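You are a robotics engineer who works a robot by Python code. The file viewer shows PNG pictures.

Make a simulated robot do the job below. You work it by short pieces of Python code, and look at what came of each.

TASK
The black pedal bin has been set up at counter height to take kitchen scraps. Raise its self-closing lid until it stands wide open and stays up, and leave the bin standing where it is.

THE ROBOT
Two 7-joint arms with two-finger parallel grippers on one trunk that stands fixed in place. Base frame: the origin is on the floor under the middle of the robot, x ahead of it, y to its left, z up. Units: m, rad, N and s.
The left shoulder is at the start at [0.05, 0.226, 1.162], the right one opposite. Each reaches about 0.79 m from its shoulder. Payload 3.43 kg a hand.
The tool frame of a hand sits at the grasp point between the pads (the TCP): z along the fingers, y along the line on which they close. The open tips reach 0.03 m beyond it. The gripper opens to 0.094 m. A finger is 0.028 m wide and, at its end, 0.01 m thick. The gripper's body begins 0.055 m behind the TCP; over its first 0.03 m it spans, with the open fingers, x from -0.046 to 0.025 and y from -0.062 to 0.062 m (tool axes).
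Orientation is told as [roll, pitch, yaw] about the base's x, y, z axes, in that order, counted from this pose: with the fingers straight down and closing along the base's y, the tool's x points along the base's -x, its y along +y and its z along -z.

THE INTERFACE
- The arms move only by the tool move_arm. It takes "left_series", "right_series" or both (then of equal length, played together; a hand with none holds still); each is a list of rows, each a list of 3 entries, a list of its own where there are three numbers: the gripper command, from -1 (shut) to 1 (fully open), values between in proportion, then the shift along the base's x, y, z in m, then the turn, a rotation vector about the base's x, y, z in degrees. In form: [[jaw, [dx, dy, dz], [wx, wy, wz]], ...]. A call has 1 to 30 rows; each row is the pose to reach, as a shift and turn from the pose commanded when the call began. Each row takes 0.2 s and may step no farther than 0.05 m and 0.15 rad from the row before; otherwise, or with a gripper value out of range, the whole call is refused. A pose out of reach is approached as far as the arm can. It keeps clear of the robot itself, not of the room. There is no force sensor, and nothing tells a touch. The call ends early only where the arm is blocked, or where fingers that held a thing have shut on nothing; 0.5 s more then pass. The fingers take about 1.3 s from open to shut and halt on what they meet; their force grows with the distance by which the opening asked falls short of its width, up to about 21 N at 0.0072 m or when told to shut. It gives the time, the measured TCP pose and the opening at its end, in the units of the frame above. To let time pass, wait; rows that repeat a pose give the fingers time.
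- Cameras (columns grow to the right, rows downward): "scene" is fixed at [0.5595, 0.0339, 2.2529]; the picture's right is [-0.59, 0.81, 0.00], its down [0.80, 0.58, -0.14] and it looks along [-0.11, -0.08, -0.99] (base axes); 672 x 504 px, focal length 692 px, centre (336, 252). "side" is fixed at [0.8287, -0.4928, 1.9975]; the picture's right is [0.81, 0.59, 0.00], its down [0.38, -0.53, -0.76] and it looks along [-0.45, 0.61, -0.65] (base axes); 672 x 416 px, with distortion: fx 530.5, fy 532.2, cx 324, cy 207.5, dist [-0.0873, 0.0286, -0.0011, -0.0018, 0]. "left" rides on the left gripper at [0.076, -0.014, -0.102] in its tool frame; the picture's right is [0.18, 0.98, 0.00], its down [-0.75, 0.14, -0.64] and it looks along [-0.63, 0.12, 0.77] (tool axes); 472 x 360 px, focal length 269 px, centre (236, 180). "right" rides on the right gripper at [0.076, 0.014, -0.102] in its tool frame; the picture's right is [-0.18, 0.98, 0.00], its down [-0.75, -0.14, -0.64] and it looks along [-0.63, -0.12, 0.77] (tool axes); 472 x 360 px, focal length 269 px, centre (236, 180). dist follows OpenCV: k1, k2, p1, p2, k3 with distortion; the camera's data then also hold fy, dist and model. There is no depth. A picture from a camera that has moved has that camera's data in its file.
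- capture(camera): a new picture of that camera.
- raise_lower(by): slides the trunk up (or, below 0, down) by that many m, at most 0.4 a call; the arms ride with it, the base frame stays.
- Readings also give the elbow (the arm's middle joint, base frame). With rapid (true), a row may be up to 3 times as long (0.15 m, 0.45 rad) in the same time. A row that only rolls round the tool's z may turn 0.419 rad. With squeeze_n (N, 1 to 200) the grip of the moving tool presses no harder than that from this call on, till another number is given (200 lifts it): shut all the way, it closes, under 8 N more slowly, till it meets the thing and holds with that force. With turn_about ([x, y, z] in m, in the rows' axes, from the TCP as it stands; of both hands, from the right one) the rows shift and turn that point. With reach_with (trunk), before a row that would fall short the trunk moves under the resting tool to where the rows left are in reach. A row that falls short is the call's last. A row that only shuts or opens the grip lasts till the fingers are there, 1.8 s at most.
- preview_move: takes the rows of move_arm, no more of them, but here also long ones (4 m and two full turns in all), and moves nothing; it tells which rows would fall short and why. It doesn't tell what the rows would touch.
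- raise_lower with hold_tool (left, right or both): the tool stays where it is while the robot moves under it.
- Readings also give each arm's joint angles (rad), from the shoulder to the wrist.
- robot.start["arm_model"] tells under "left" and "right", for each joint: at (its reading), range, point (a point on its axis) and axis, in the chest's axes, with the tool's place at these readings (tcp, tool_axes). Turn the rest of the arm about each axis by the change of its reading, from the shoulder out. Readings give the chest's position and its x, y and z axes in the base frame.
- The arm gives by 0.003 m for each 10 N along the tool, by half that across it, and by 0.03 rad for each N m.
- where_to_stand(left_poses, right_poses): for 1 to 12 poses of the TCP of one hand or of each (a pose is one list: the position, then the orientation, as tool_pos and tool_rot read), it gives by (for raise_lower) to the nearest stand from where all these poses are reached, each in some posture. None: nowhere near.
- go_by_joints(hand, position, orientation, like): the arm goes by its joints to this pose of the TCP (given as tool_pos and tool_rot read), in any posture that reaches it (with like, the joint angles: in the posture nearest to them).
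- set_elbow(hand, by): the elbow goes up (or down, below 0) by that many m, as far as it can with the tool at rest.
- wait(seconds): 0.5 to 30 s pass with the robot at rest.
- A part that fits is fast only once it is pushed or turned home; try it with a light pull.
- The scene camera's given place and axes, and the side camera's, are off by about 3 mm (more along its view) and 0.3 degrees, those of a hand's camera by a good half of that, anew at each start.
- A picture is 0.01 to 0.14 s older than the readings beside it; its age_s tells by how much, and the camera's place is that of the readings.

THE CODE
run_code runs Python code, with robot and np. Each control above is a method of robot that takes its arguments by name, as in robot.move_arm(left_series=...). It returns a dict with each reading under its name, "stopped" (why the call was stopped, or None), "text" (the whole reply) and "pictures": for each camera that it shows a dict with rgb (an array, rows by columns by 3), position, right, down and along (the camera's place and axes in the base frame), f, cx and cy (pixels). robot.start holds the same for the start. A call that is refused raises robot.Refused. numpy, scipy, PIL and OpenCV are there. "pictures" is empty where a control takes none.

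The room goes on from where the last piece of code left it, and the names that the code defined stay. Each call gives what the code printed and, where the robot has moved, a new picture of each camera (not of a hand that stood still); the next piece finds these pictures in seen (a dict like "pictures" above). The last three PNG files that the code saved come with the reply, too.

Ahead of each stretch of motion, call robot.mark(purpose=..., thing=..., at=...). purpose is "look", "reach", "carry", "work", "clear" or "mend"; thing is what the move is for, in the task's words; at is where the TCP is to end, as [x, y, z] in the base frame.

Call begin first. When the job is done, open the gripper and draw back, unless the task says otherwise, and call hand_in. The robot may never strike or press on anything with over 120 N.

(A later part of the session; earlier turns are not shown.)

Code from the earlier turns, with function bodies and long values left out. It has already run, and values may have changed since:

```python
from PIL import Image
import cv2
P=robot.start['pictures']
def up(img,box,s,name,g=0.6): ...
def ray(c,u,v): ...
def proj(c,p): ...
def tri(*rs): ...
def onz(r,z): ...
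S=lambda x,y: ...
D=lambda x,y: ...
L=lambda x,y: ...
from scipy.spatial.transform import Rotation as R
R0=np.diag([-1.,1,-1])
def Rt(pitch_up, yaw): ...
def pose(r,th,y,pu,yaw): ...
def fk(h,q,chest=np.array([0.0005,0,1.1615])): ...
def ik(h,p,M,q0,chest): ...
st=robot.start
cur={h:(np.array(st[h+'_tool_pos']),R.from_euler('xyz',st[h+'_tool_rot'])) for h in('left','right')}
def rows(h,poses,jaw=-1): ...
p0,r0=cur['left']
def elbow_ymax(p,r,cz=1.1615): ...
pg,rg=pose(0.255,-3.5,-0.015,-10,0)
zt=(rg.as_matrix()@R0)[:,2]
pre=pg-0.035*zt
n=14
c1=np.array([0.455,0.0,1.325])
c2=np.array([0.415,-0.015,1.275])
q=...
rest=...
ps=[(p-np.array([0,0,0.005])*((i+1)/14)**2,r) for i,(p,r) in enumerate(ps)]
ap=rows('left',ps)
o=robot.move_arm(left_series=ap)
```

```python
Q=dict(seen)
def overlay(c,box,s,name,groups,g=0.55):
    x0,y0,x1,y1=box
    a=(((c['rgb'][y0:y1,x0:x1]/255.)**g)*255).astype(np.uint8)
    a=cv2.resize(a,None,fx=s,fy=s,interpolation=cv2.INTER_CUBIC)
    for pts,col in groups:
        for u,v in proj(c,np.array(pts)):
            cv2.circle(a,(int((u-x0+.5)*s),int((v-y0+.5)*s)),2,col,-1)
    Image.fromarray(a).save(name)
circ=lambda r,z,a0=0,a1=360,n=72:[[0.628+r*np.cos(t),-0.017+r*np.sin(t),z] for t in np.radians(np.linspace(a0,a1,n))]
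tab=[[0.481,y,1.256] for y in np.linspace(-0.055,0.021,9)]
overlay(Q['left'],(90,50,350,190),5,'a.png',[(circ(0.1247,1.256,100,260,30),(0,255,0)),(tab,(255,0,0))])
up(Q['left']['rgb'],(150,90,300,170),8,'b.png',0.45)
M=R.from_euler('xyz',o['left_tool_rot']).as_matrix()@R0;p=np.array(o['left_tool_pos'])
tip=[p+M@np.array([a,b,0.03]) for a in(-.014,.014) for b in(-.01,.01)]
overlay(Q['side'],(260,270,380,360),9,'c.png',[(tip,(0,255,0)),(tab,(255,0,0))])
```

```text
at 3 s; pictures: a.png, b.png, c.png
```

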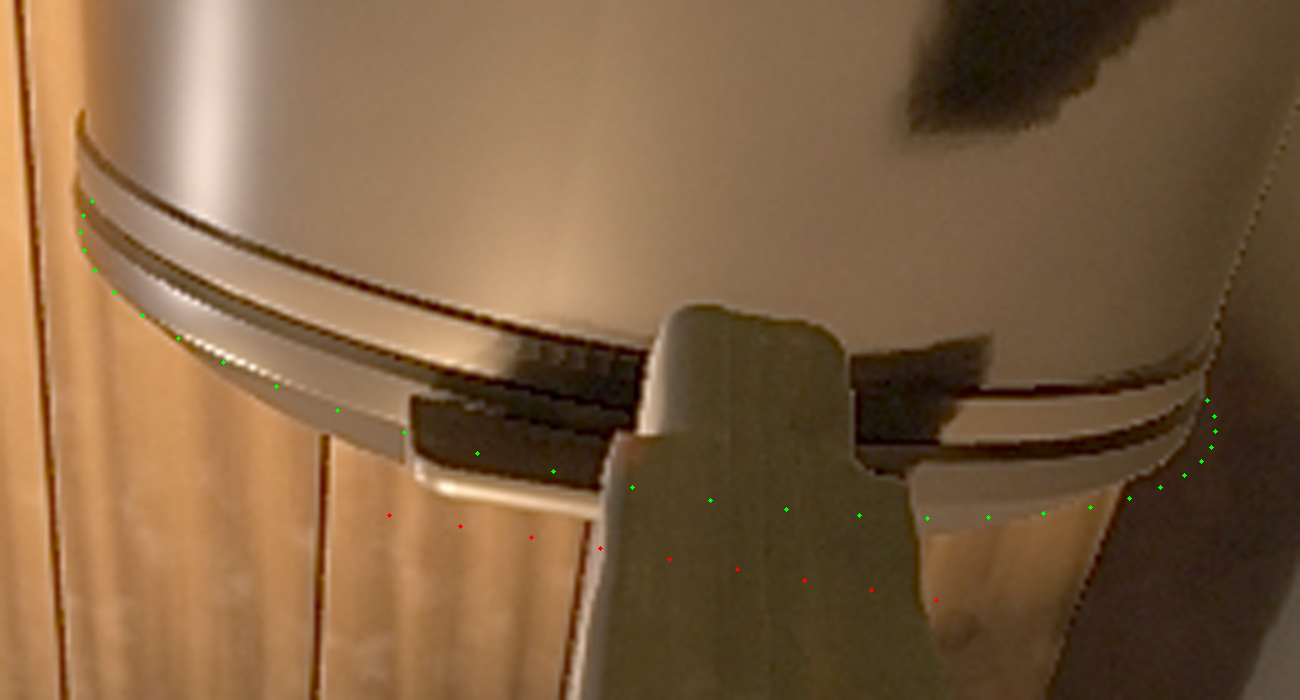

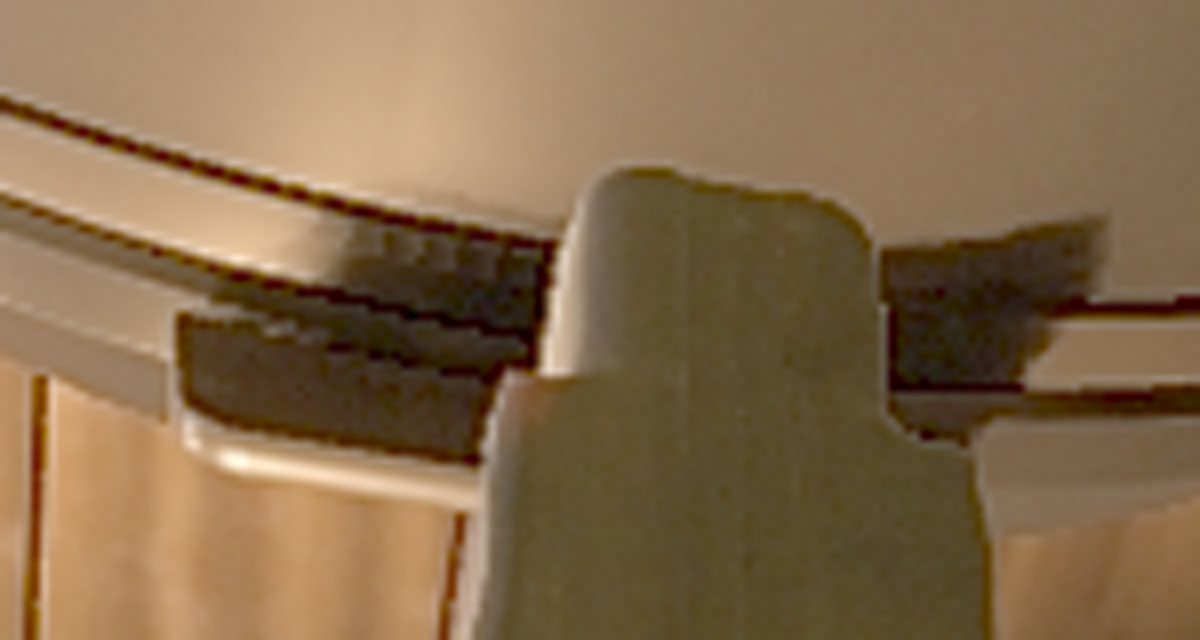

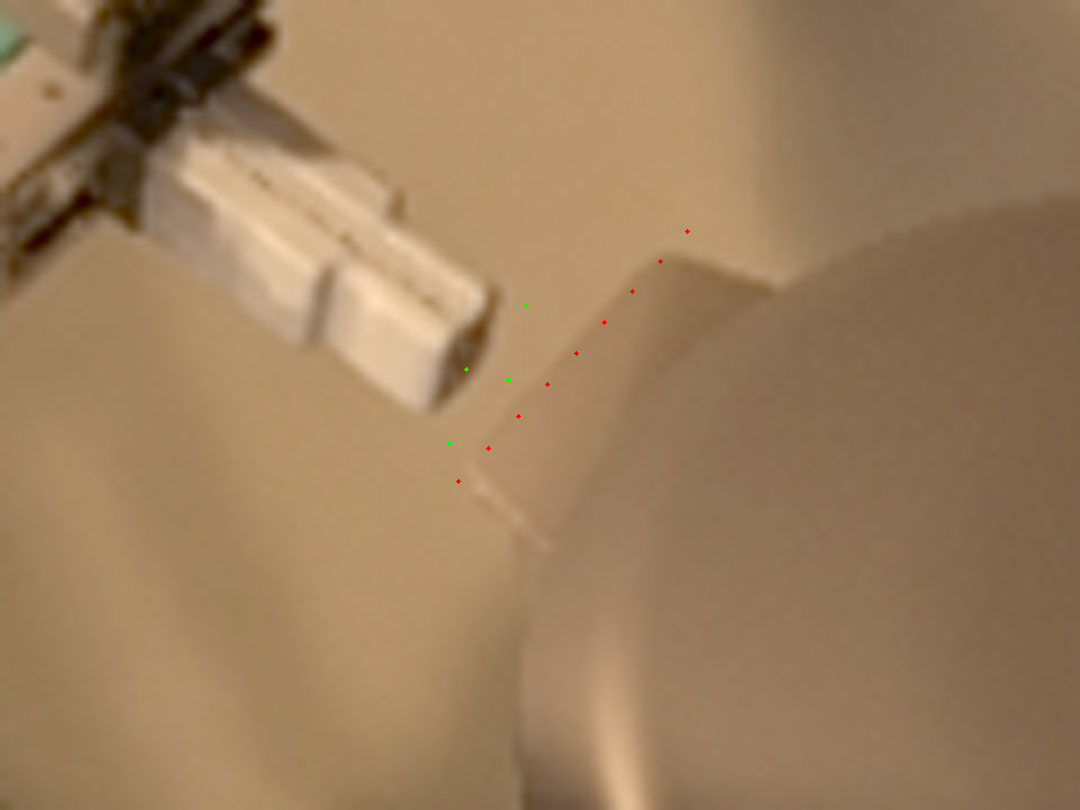

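```python
L2=lambda x,y:ray(Q['left'],150+(x+.5)/8-.5,90+(y+.5)/8-.5)
L1=lambda x,y:ray(P['left'],(x+.5)/5-.5,60+(y+.5)/5-.5)
def xz(r1,r2):
    A=np.array([r1[1][[0,2]],-r2[1][[0,2]]]).T;t=np.linalg.solve(A,(r2[0]-r1[0])[[0,2]]);return (r1[0]+t[0]*r1[1]).round(4),(r2[0]+t[1]*r2[1]).round(4)
print('lower front edge',xz(L1(150,165),L2(400,452)))
print('upper front edge',xz(L1(150,182),L2(400,497)))
def oncyl(r,rad,c=(0.628,-0.017)):
    o_,d=r;a=d[:2]@d[:2];b=2*d[:2]@(o_[:2]-c);cc=(o_[:2]-c)@(o_[:2]-c)-rad**2
    return (o_+d*(-b-np.sqrt(b*b-4*a*cc))/2/a).round(4)
print('lid lower edge',oncyl(L2(100,270),0.125),'band low',oncyl(L2(100,140),0.122))
c=Q['left']
r_=L2(740,190);ot=M.T@(r_[0]-p);dt=M.T@r_[1];print('tip in tool',ot+dt*(0.014-ot[0])/dt[0],ot+dt*(0.012-ot[0])/dt[0])
overlay(Q['scene'],(300,220,410,330),9,'a.png',[(tip,(0,255,0)),(tab,(255,0,0))])
```

```text
lower front edge (array([ 0.487 , -0.0141,  1.2502]), array([ 0.487 , -0.0346,  1.2502]))
upper front edge (array([ 0.4871, -0.0119,  1.2544]), array([ 0.4871, -0.0341,  1.2544]))
lid lower edge [ 0.5128 -0.0655  1.248 ] band low [ 0.5166 -0.0668  1.2368]
tip in tool [0.014      0.0002033  0.03052029] [0.012      0.00066942 0.03473743]
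at 3 s; pictures: a.png
```

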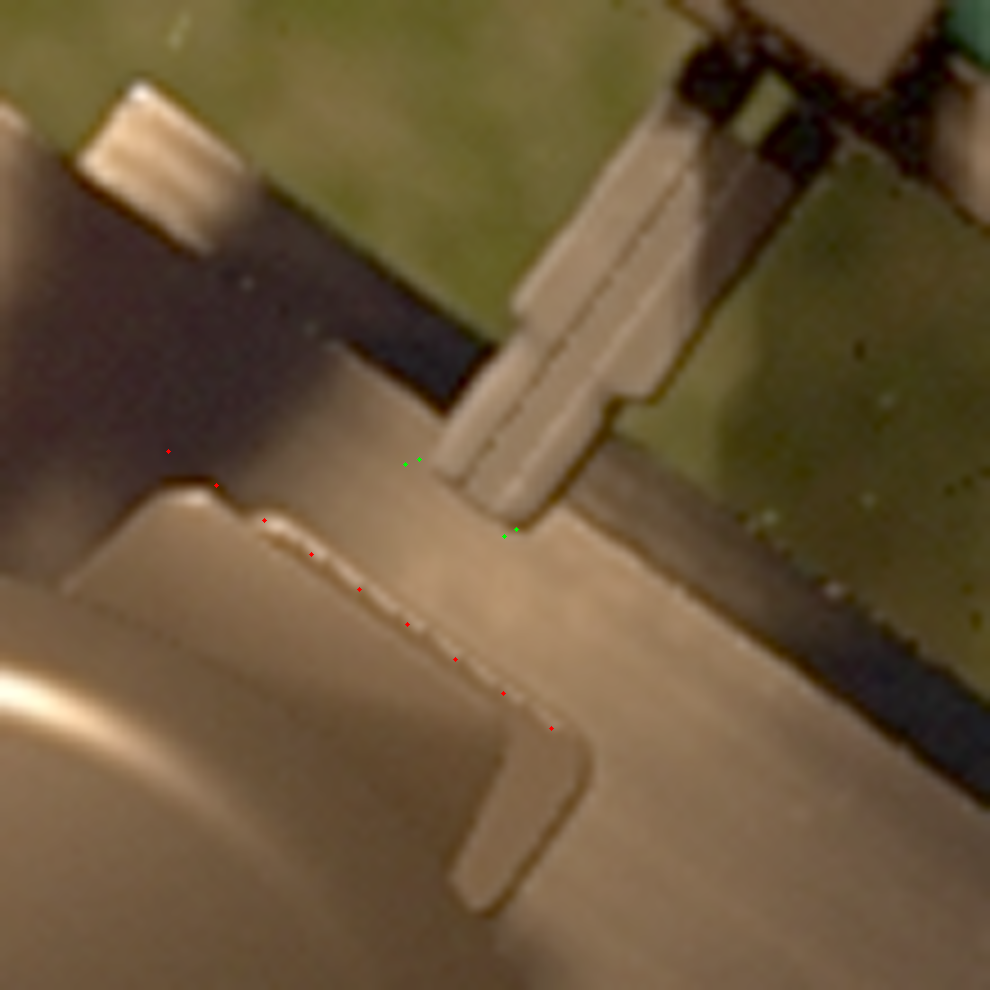

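```python
H=np.array([0.748,-0.017,1.250])
def cp(x,z,y,pu,yaw):
    rot=Rt(pu,yaw);M=rot.as_matrix()@R0
    return np.array([x,y,z])-M@np.array([-0.014,0,0.03]),rot
def pose(r,th,y,pu,yaw): return cp(H[0]-r*np.cos(np.radians(th)),H[2]+r*np.sin(np.radians(th)),y,pu,yaw)
y=-0.015
ps=[cp(0.474,1.2415,y,-10,0),cp(0.490,1.2415,y,-10,0),cp(0.4985,1.2425,y,-10,0),cp(0.4995,1.252,y,-11,0),cp(0.501,1.269,y,-13,0),cp(0.506,1.286,y,-15,0),cp(0.520,1.298,y,-16,0)]
ps+=[pose(r,th,y,pu,yw) for r,th,pu,yw in[(0.226,17,-15,0),(0.223,23,-13,-1),(0.221,29,-11,-2),(0.219,35,-9,-3),(0.217,41,-7,-4.5),(0.215,47,-5,-6),(0.213,53,-3,-7),(0.211,58,-1,-8),(0.21,61,0,-8.5)]]
rw=rows('left',ps)
pv=robot.preview_move(left_series=rw)['text'];print(pv,max(elbow_ymax(*a) for a in ps))
if 'every row' in pv:
    robot.mark(purpose='work',thing="the pedal bin's lid",at=[float(x) for x in ps[-1][0]])
    o=robot.move_arm(left_series=rw);print(o['text'])
    cur['left']=ps[-1];print(ps[-1][0])
```

```text
every row is in reach 0.281736822498462
time: 7.0
left_tool_pos: [0.6202, -0.0083, 1.4198]
left_tool_rot: [1.03, -1.569, -1.18]
left_finger_gap: 0.0
left_joint angles: [2.473, 0.129, -2.059, 1.274, -2.171, 0.778, -1.623]
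left_elbow: [0.2471, 0.2472, 1.3958]
right_tool_pos: [0.3805, -0.2246, 1.2923]
right_tool_rot: [0.0, -0.001, -0.002]
right_finger_gap: 0.094
right_joint angles: [-0.326, 2.541, 0.831, 1.524, 2.482, -1.787, 0.641]
right_elbow: [0.1459, -0.3843, 1.4024]
left joints allow a turn about the tool's z of: [1.571, -5.236]
trunk travel left (down, up): [-0.19, 0.077]
chest position: [0.0004, 0.0001, 1.161]
chest axes: [[1.0, 0.0, 0.0001], [0.0, 1.0, 0.0], [-0.0001, 0.0, 1.0]]
[ 0.6165195  -0.01056572  1.41967014]
at 7 s; pictures: scene, left, side
```

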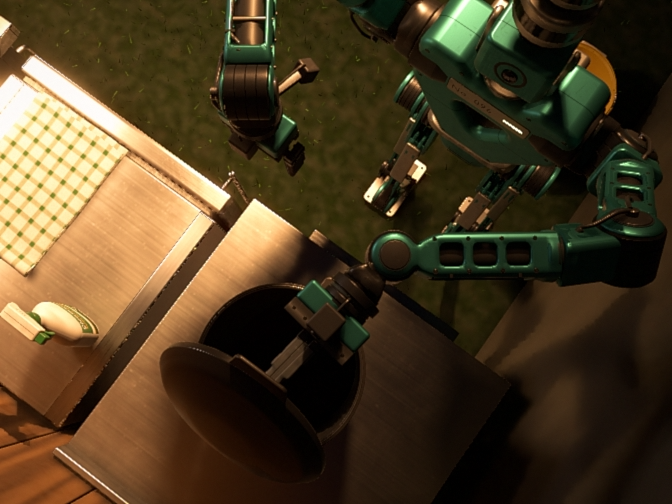

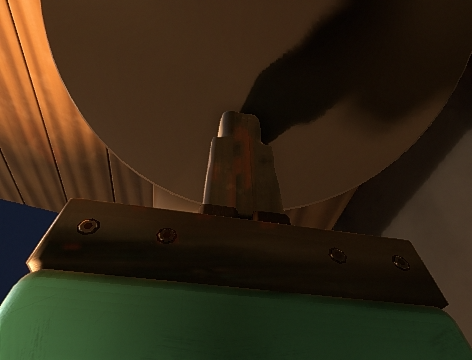

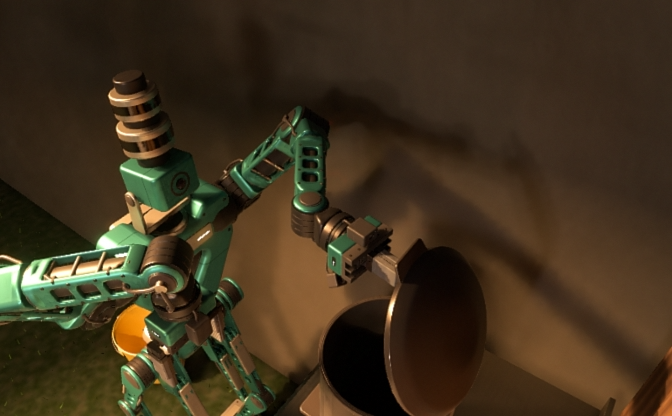

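```python
def lidpts(th,Hh=None):
    Hh=H if Hh is None else Hh
    a=np.array(circ(0.1247,1.25,n=48)+[[0.485,y,1.254] for y in np.linspace(-0.05,0.016,5)])
    return R.from_euler('y',th,degrees=True).apply(a-Hh)+Hh
def show(th):
    g=[(lidpts(th),(0,255,0)),(circ(0.122,1.247,n=36),(255,0,0))]
    overlay(seen['scene'],(120,260,390,504),4,'a.png',g)
    overlay(seen['side'],(300,210,560,416),4,'b.png',g)
    overlay(seen['left'],(0,0,472,260),2,'c.png',g[:1])
show(62);Q60=dict(seen)
```

```text
at 7 s; pictures: a.png, b.png, c.png
```

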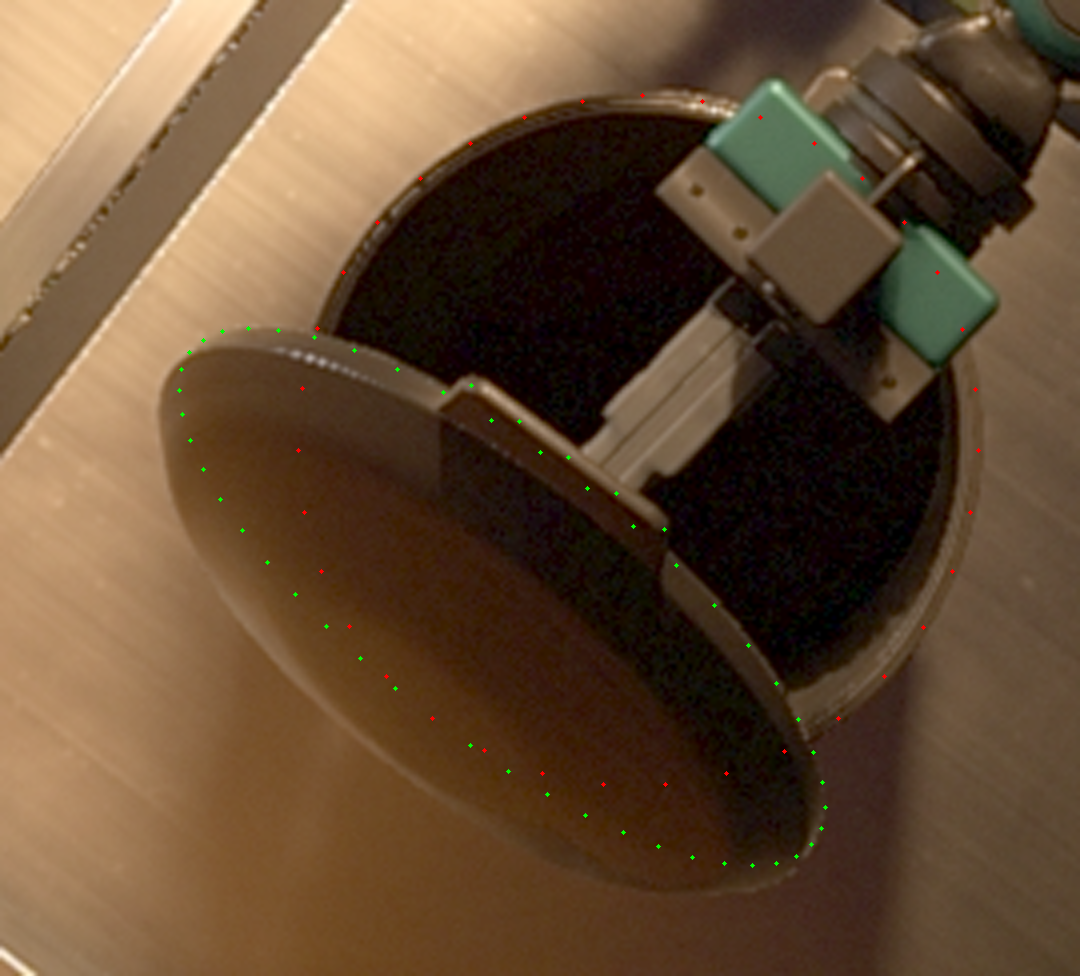

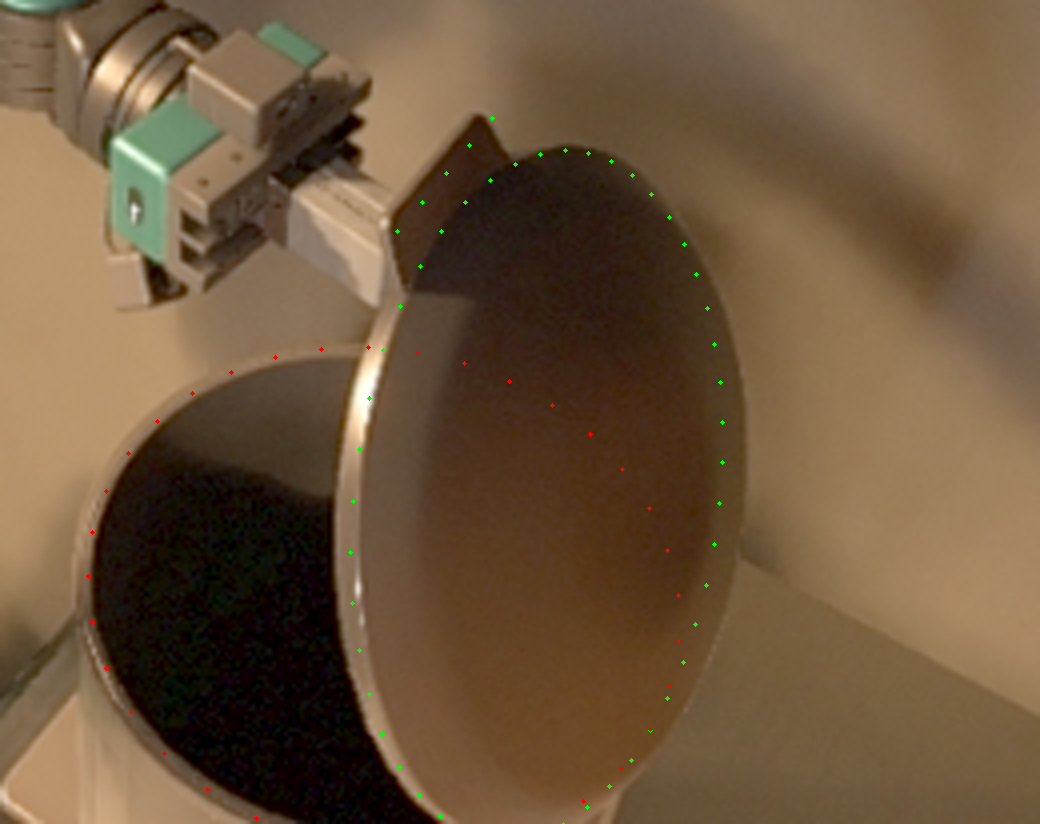

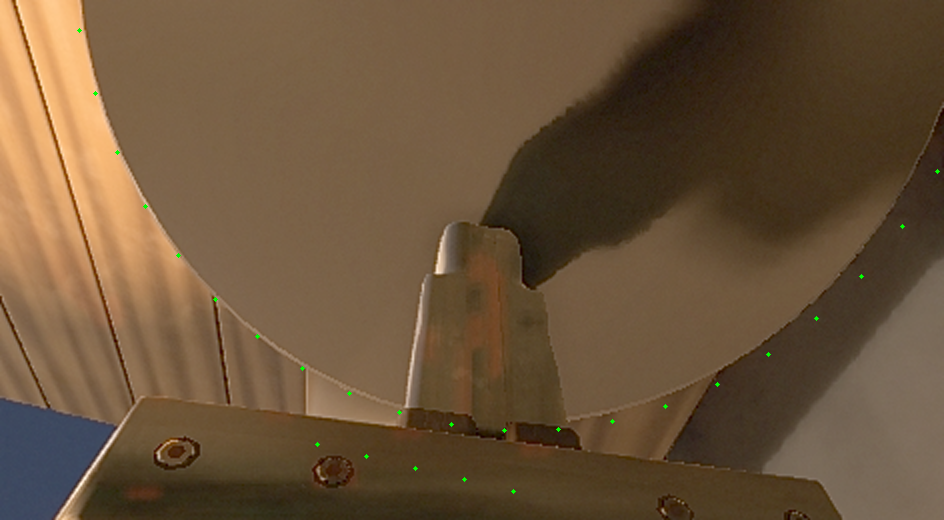

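```python
ps=[pose(r,th,yy,pu,yw) for r,th,yy,pu,yw in[(0.209,65,-.015,1,-9),(0.207,71,-.014,2.5,-10.5),(0.204,77,-.013,4,-12),(0.2,82,-.012,5.5,-13),(0.196,86,-.012,6.5,-13.5),(0.193,88.5,-.012,7,-14)]]
rw=rows('left',ps)
more=rows('left',[pose(0.18,95,-.012,8,-14),pose(0.17,100,-.012,8,-14),pose(0.16,104,-.012,8,-14)])
pv=robot.preview_move(left_series=rw+more)['text'];print(pv)
if 'every row' in pv:
    robot.mark(purpose='work',thing="the pedal bin's lid",at=[float(x) for x in ps[-1][0]])
    o=robot.move_arm(left_series=rw);print(o['text'])
    cur['left']=ps[-1];print(ps[-1][0])
```

```text
every row is in reach
time: 8.6
left_tool_pos: [0.7182, -0.006, 1.4234]
left_tool_rot: [3.12, -1.454, 2.918]
left_finger_gap: 0.0
left_joint angles: [2.213, -0.009, -2.072, 0.749, -2.26, 0.414, -1.737]
left_elbow: [0.3007, 0.2028, 1.3381]
right_tool_pos: [0.3805, -0.2247, 1.2923]
right_tool_rot: [0.0, -0.001, -0.002]
right_finger_gap: 0.094
right_joint angles: [-0.326, 2.541, 0.831, 1.524, 2.482, -1.789, 0.639]
right_elbow: [0.1459, -0.3843, 1.4024]
left joints allow a turn about the tool's z of: [1.571, -5.411]
trunk travel left (down, up): [-0.19, 0.077]
chest position: [0.0004, 0.0001, 1.161]
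chest axes: [[1.0, 0.0, 0.0001], [0.0, 1.0, 0.0], [-0.0001, 0.0, 1.0]]
[ 0.71571144 -0.0052092   1.42538214]
at 9 s; pictures: scene, left, side
```

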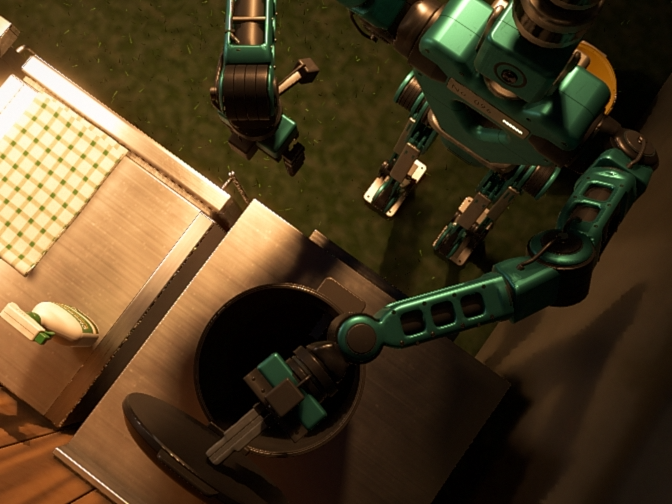

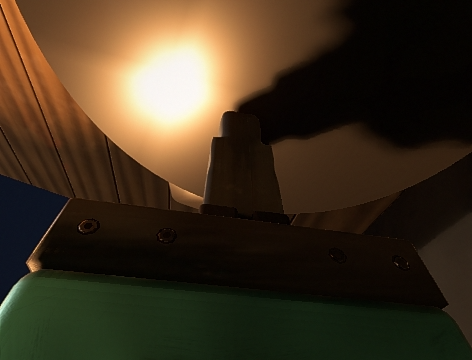

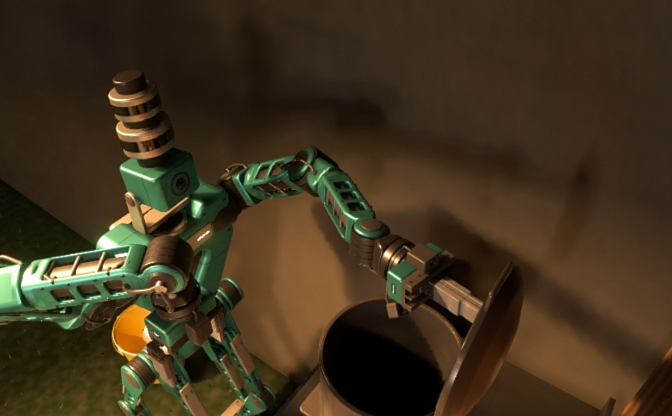

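```python
import time
Q90=dict(seen)
time.sleep(2)
N={}
for k in('scene','side','left'):
    r_=robot.capture(camera=k);N[k]=r_['pictures'][k]
print(r_['text'][:200])
def show(th,src):
    g=[(lidpts(th),(0,255,0)),(circ(0.122,1.247,n=36),(255,0,0))]
    overlay(src['scene'],(90,260,390,504),4,'a.png',g)
    overlay(src['side'],(300,210,590,416),4,'b.png',g)
    overlay(src['left'],(0,0,472,260),2,'c.png',g[:1])
show(91,N)
```

```text
taken
at 9 s; pictures: a.png, b.png, c.png
```

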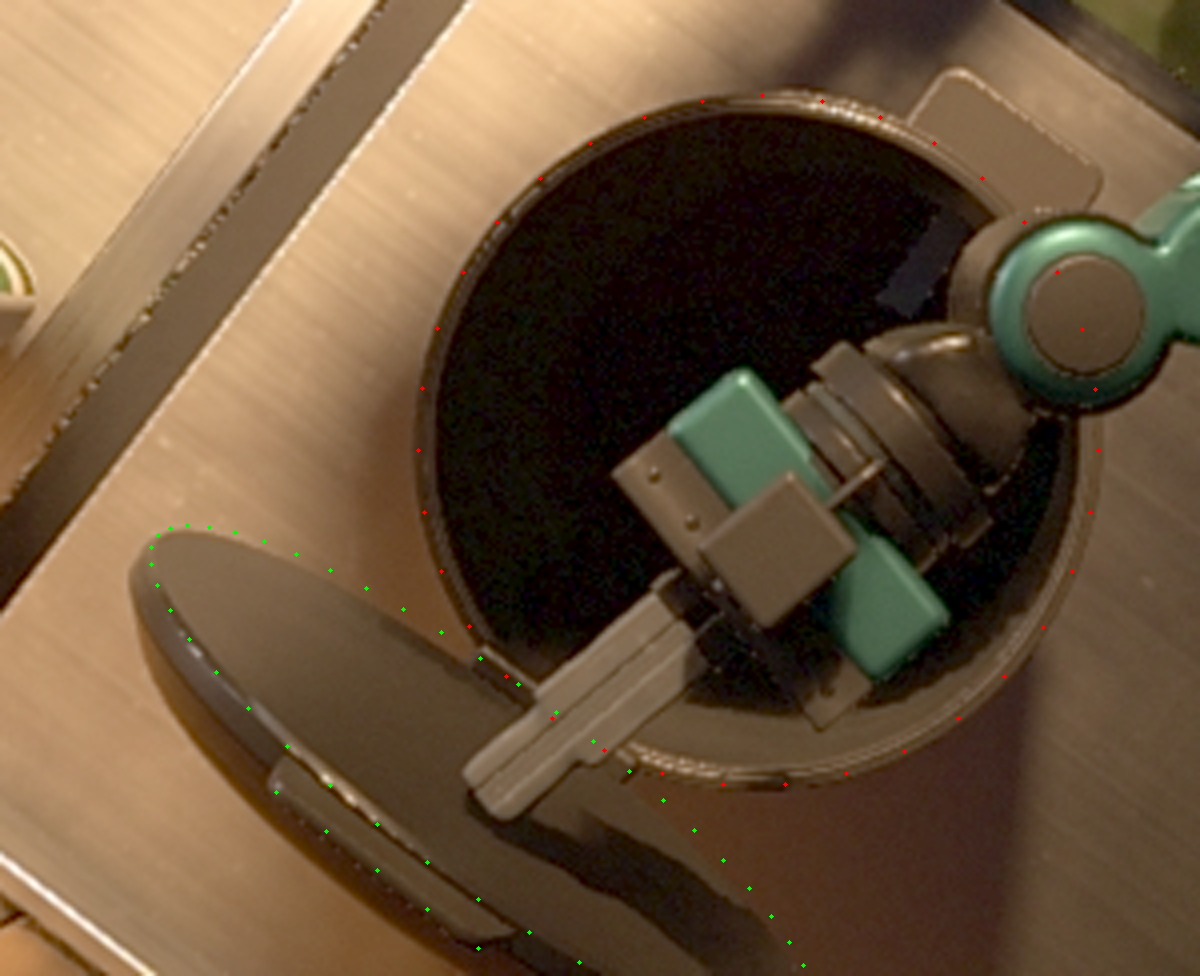

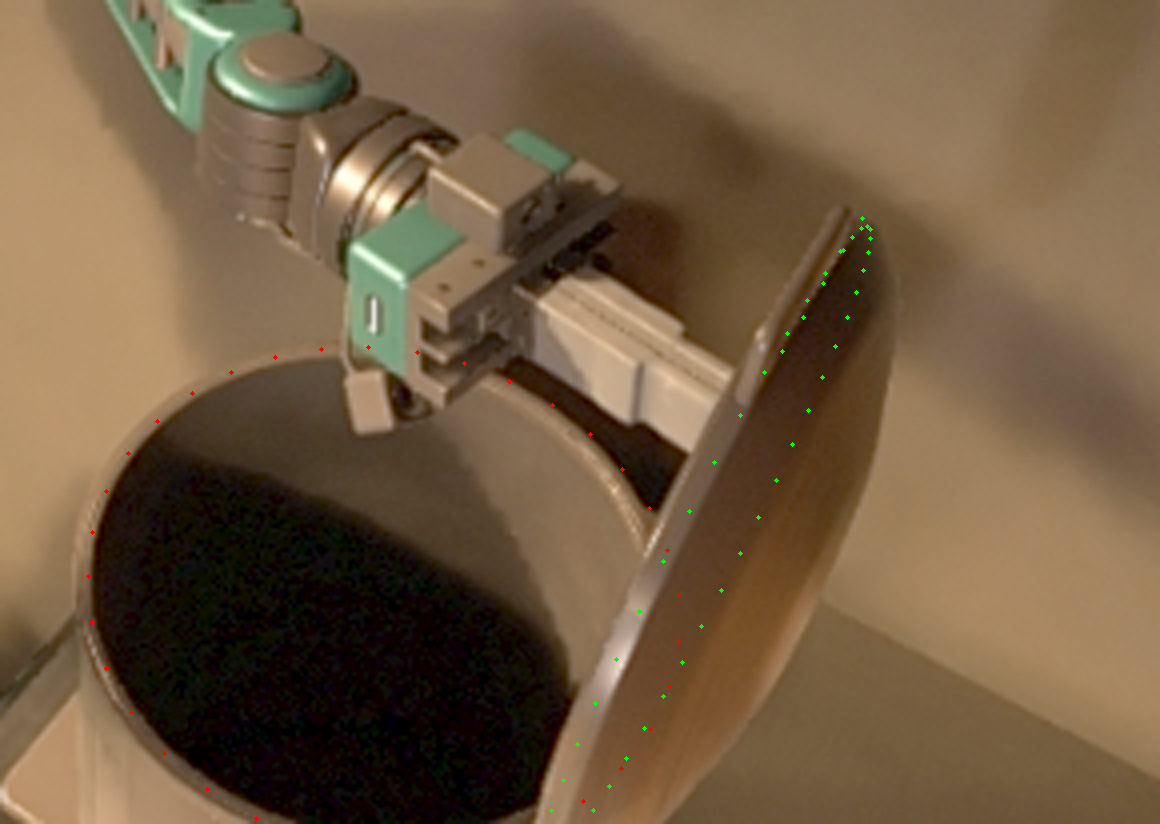

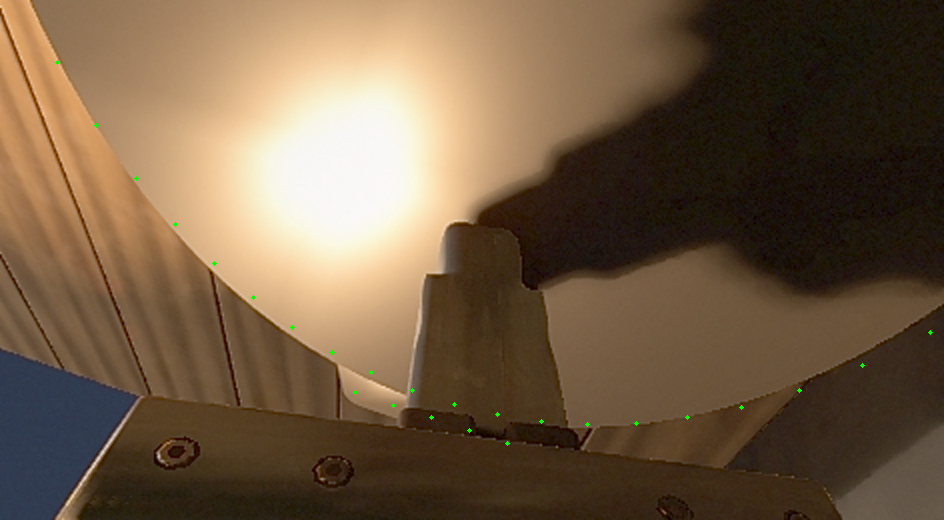

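```python
ps=[pose(0.19,90.5,-.012,7.3,-14),pose(0.186,92.7,-.012,7.7,-14),pose(0.182,94.5,-.012,8,-14)]
robot.mark(purpose='work',thing="the pedal bin's lid",at=[float(x) for x in ps[-1][0]])
o=robot.move_arm(left_series=rows('left',ps));print(o['text'])
cur['left']=ps[-1];print(ps[-1][0])
time.sleep(1.5)
N={k:robot.capture(camera=k)['pictures'][k] for k in('scene','side','left')}
show(98,N)
```

```text
time: 9.8
left_tool_pos: [0.7339, -0.0053, 1.4157]
left_tool_rot: [3.123, -1.429, 2.914]
left_finger_gap: 0.0
left_joint angles: [2.147, -0.059, -2.077, 0.618, -2.274, 0.353, -1.749]
left_elbow: [0.3057, 0.1904, 1.32]
right_tool_pos: [0.3794, -0.2261, 1.293]
right_tool_rot: [0.0, -0.001, -0.002]
right_finger_gap: 0.094
right_joint angles: [-0.326, 2.541, 0.831, 1.524, 2.482, -1.787, 0.641]
right_elbow: [0.1459, -0.3843, 1.4024]
left joints allow a turn about the tool's z of: [1.571, -5.411]
trunk travel left (down, up): [-0.19, 0.077]
chest position: [-0.0018, 0.0003, 1.1618]
chest axes: [[1.0, 0.0, 0.0015], [0.0, 1.0, 0.0], [-0.0015, 0.0, 1.0]]
[ 0.73534452 -0.00528434  1.41340001]
at 10 s; pictures: scene, left, side, a.png, b.png, c.png
```

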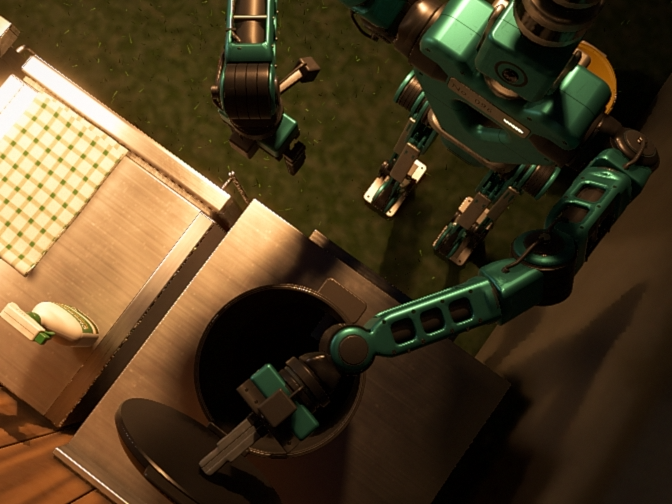

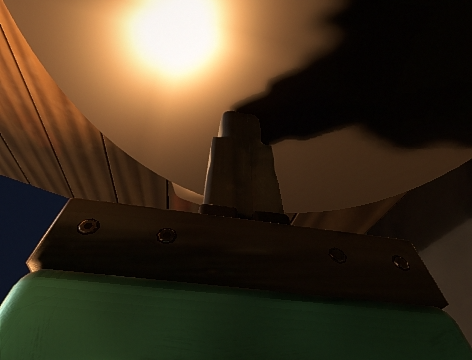

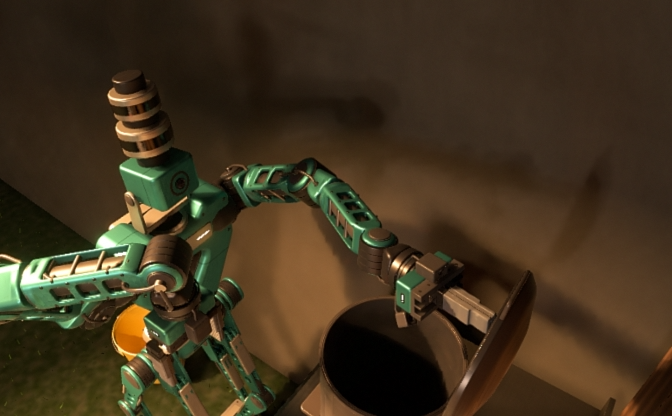

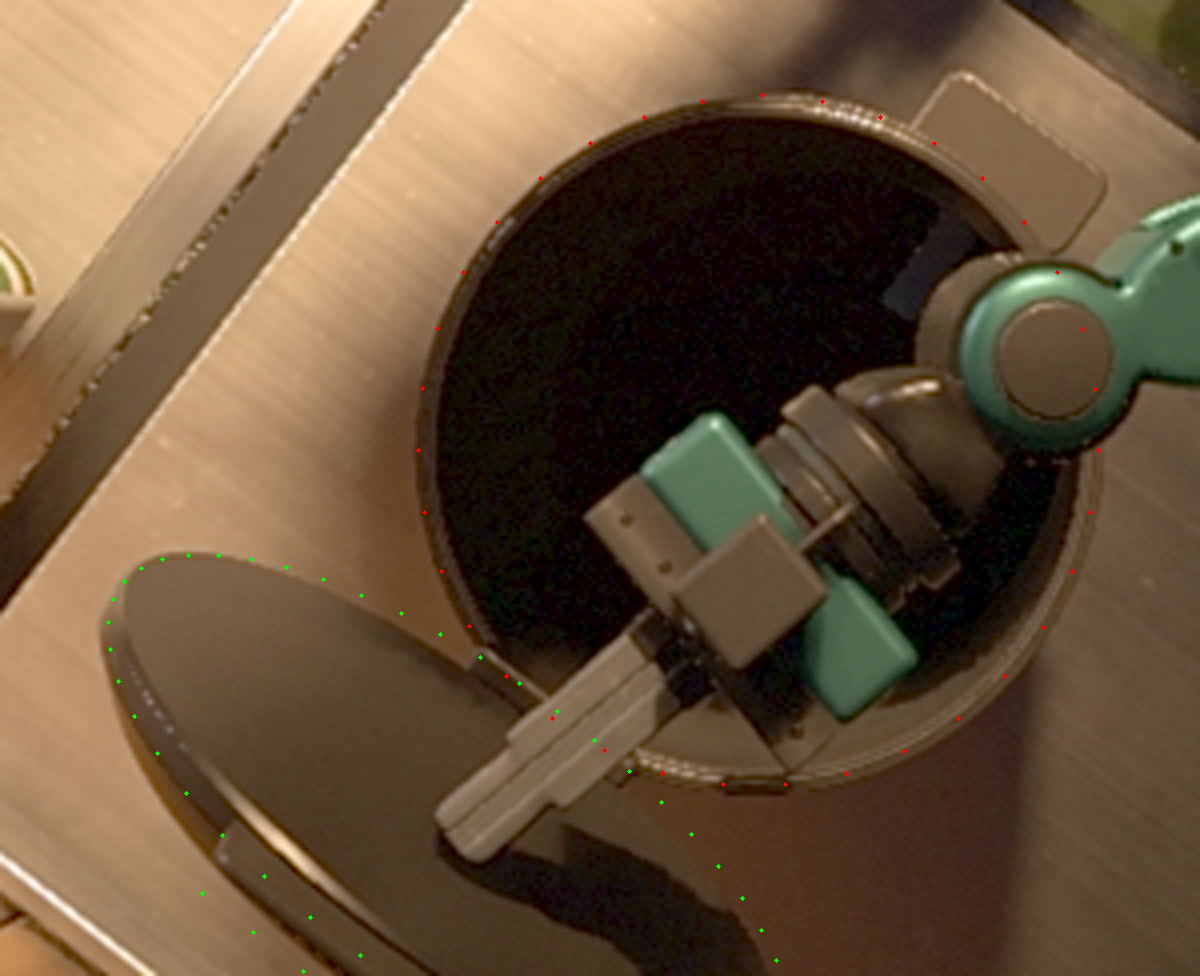

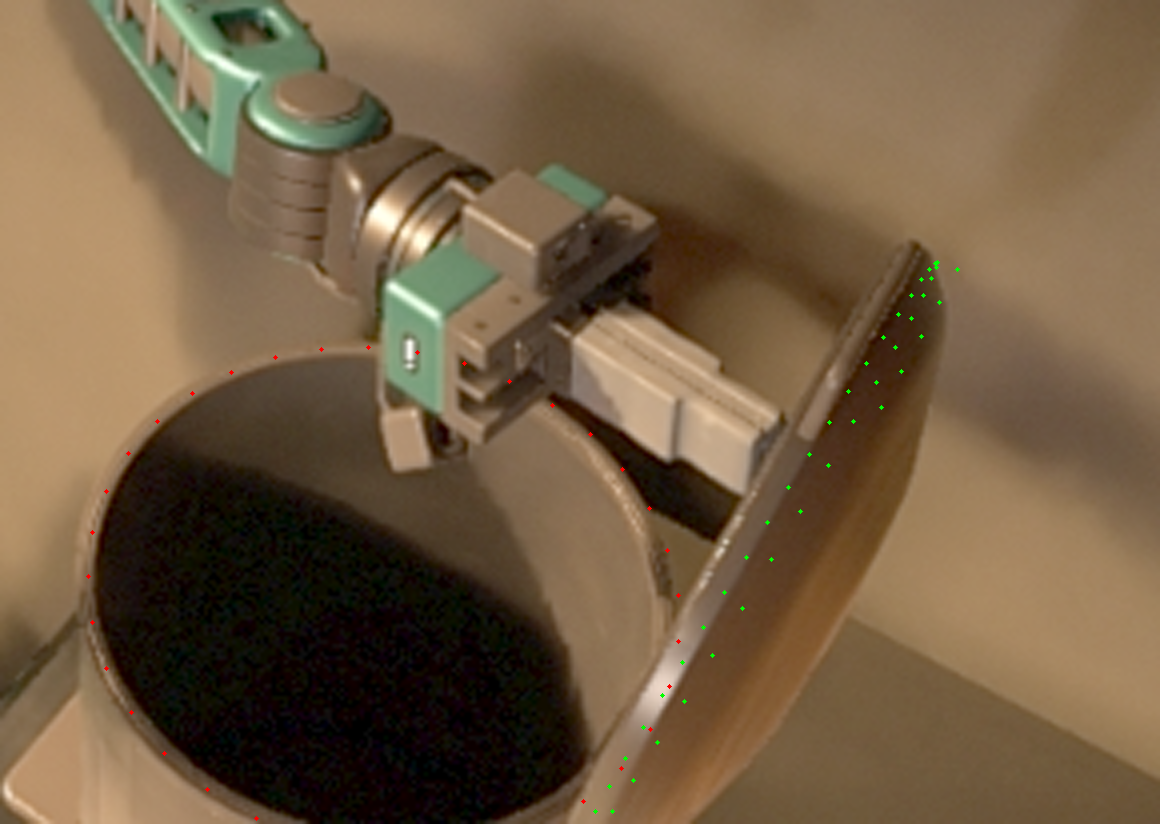

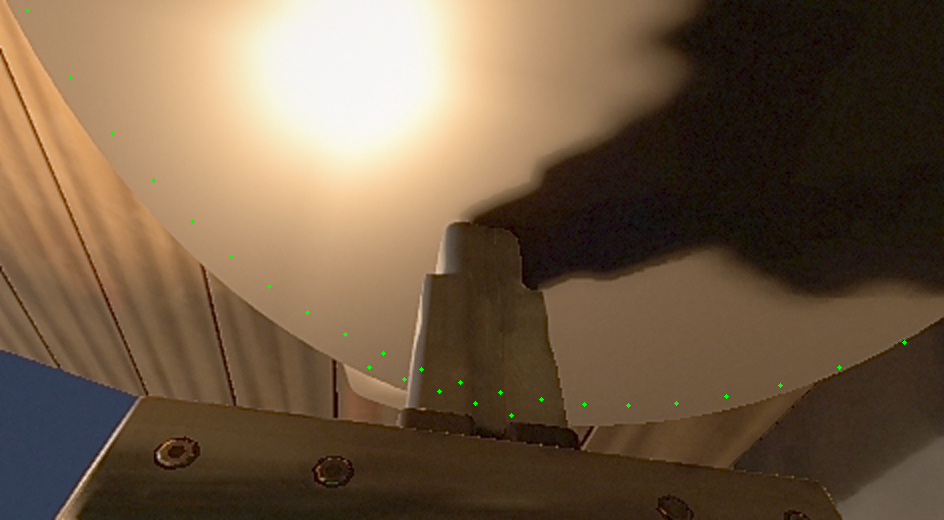

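```python
Q95=N
ps=[pose(0.183,93.3,-.012,8,-14),pose(0.185,90.5,-.012,7.5,-14),pose(0.187,86,-.012,6.5,-13.5),pose(0.189,83,-.012,6,-13)]
robot.mark(purpose='clear',thing="the pedal bin's lid",at=[float(x) for x in ps[-1][0]])
o=robot.move_arm(left_series=rows('left',ps));print(o['text'])
cur['left']=ps[-1];print(ps[-1][0])
time.sleep(2)
N={k:robot.capture(camera=k)['pictures'][k] for k in('scene','side','left')}
show(95,N)
```

```text
time: 11.0
left_tool_pos: [0.6989, -0.0051, 1.4193]
left_tool_rot: [-3.137, -1.465, 2.91]
left_finger_gap: 0.0
left_joint angles: [2.258, 0.045, -2.056, 0.906, -2.334, 0.508, -1.648]
left_elbow: [0.2913, 0.2197, 1.3481]
right_tool_pos: [0.3818, -0.2257, 1.2924]
right_tool_rot: [0.0, 0.0, -0.002]
right_finger_gap: 0.094
right_joint angles: [-0.326, 2.541, 0.831, 1.524, 2.482, -1.789, 0.639]
right_elbow: [0.1459, -0.3843, 1.4024]
left joints allow a turn about the tool's z of: [1.745, -5.411]
trunk travel left (down, up): [-0.19, 0.077]
chest position: [0.0004, 0.0, 1.1611]
chest axes: [[1.0, 0.0, 0.0], [0.0, 1.0, 0.0], [0.0, 0.0, 1.0]]
[ 0.69732161 -0.00561763  1.42053206]
at 11 s; pictures: scene, left, side, a.png, b.png, c.png
```

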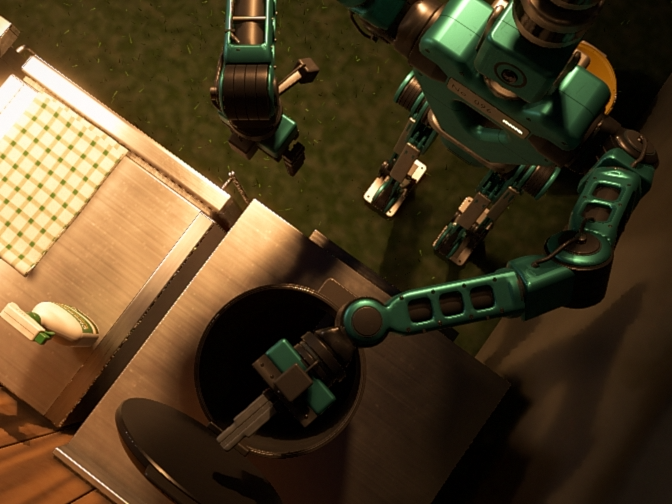

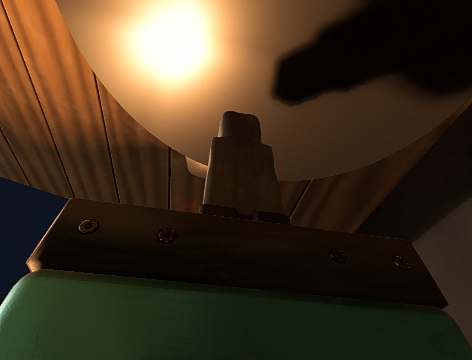

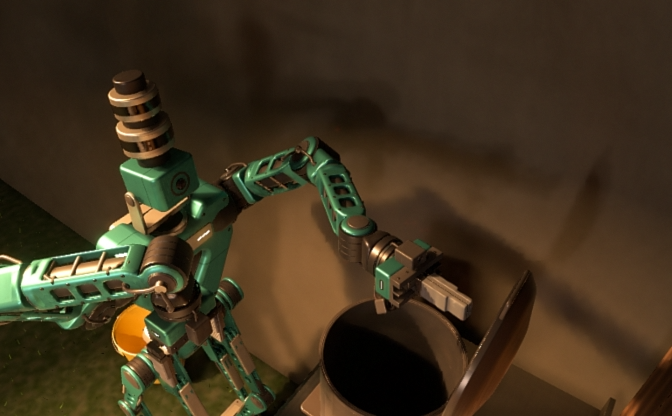

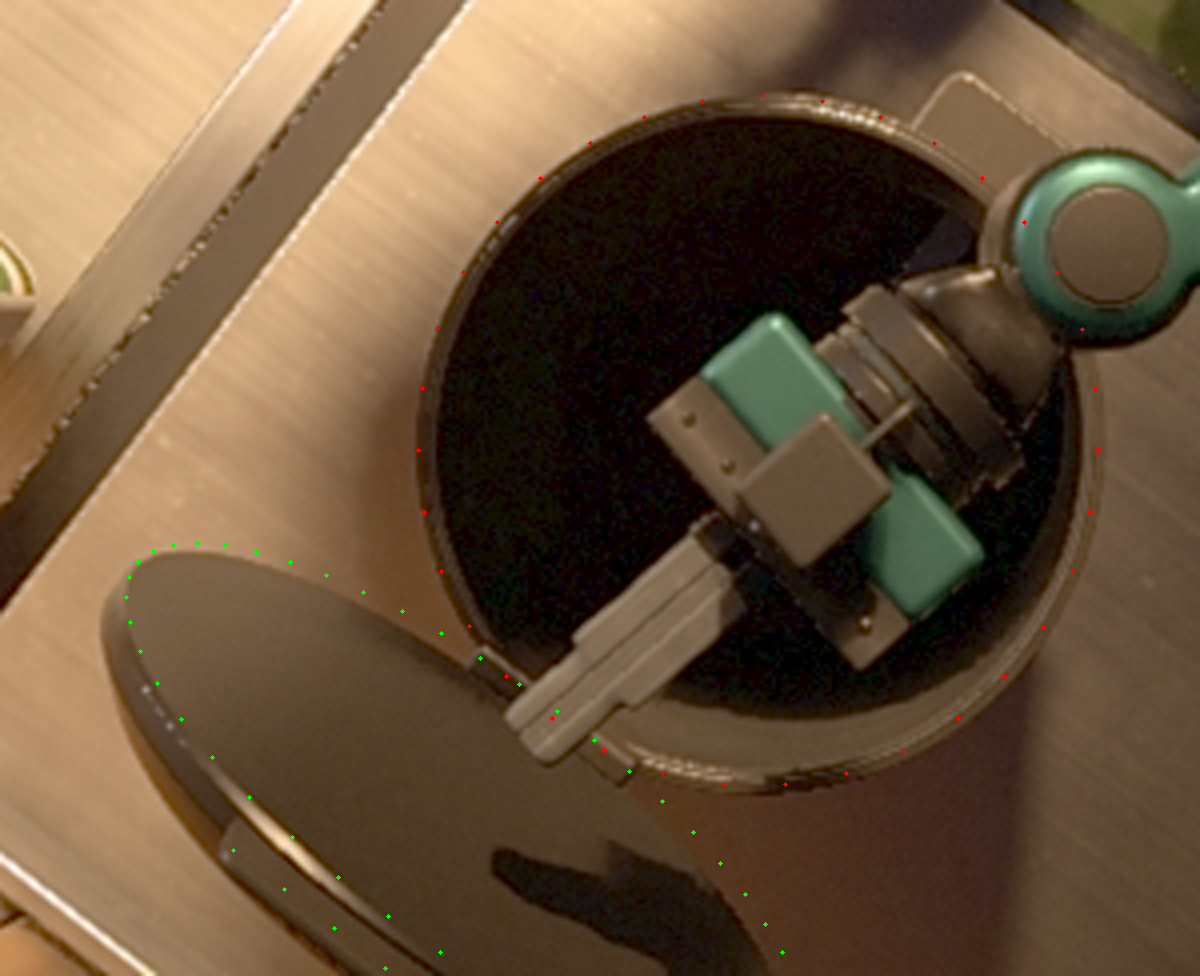

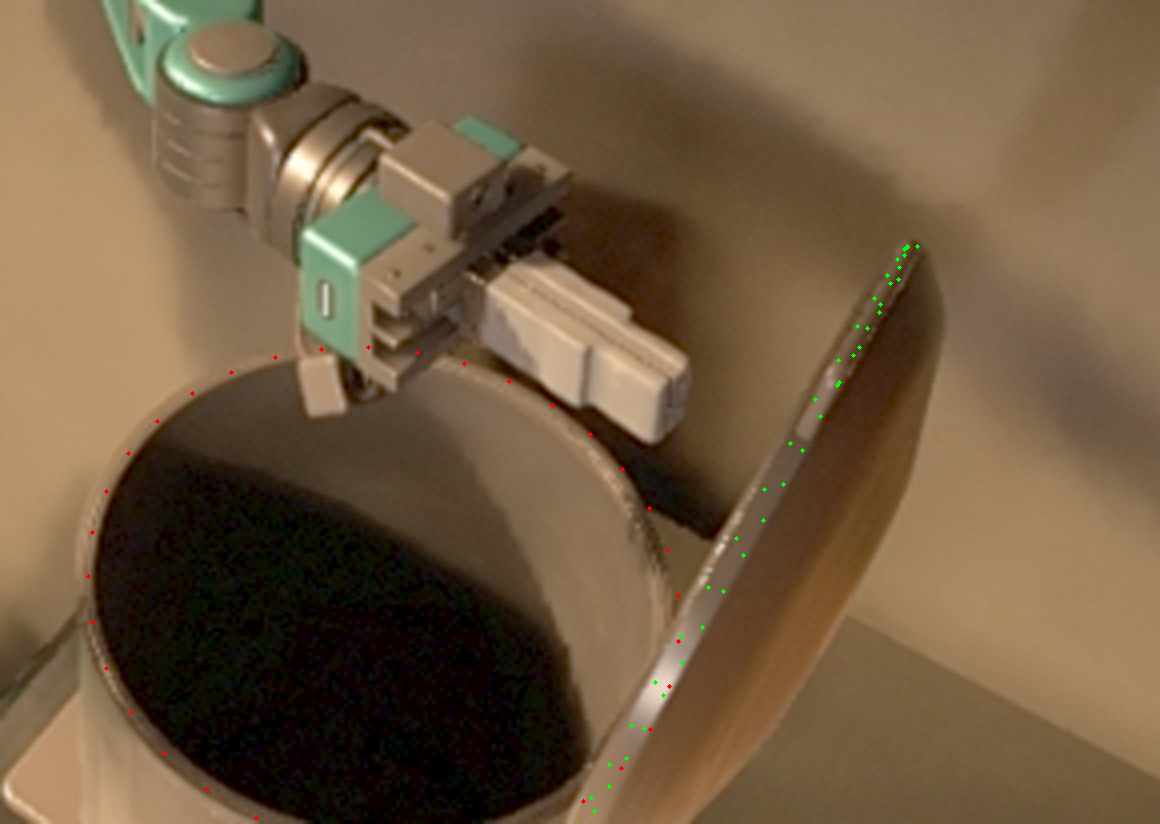

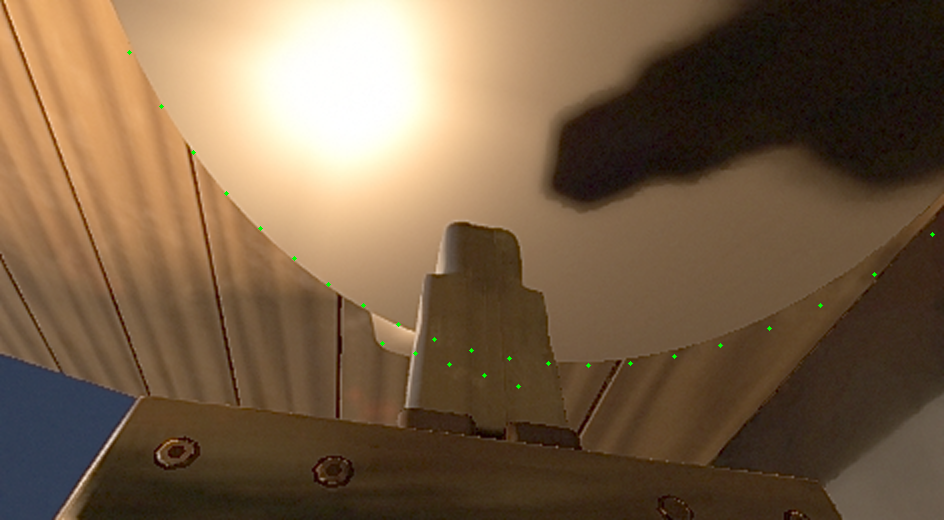

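```python
p0,r0=cur['left'];pe=np.array([0.46,-0.012,1.42]);re=Rt(-8,-2)
n=9;ps=[]
for i in range(1,n+1):
    t=i/n;s=0.4*t+0.6*(3*t*t-2*t**3)
    ps.append((p0+(pe-p0)*s,R.from_rotvec((re*r0.inv()).as_rotvec()*s)*r0))
rw=rows('left',ps)
for i,a in enumerate(rw): a[0]=min(1,-1+2*(i+1)/7)
em=max(elbow_ymax(*a) for a in ps);pv=robot.preview_move(left_series=rw)['text'];print(em,pv)
if em<0.32 and 'every row' in pv:
    robot.mark(purpose='clear',thing="the pedal bin's lid",at=pe.tolist())
    o=robot.move_arm(left_series=rw);print(o['text']);cur['left']=ps[-1]
    robot.wait(seconds=4)
    N={k:robot.capture(camera=k)['pictures'][k] for k in('scene','side','left')}
    show(95,N)
```

```text
0.28620927013205144 every row is in reach
time: 13.2
left_tool_pos: [0.4597, -0.0119, 1.4206]
left_tool_rot: [0.013, -1.431, -0.051]
left_finger_gap: 0.0942
left_joint angles: [2.683, 0.234, -1.805, 1.686, -1.925, 1.276, -1.614]
left_elbow: [0.1867, 0.2789, 1.4301]
right_tool_pos: [0.3818, -0.2257, 1.2924]
right_tool_rot: [0.0, 0.0, -0.002]
right_finger_gap: 0.094
right_joint angles: [-0.326, 2.539, 0.831, 1.525, 2.482, -1.787, 0.641]
right_elbow: [0.1459, -0.3843, 1.4024]
left joints allow a turn about the tool's z of: [1.396, -5.236]
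trunk travel left (down, up): [-0.19, 0.077]
chest position: [-0.0004, 0.0003, 1.1628]
chest axes: [[1.0, 0.0, 0.0], [0.0, 1.0, 0.0], [0.0, 0.0, 1.0]]
at 17 s; pictures: scene, left, side, a.png, b.png, c.png
```

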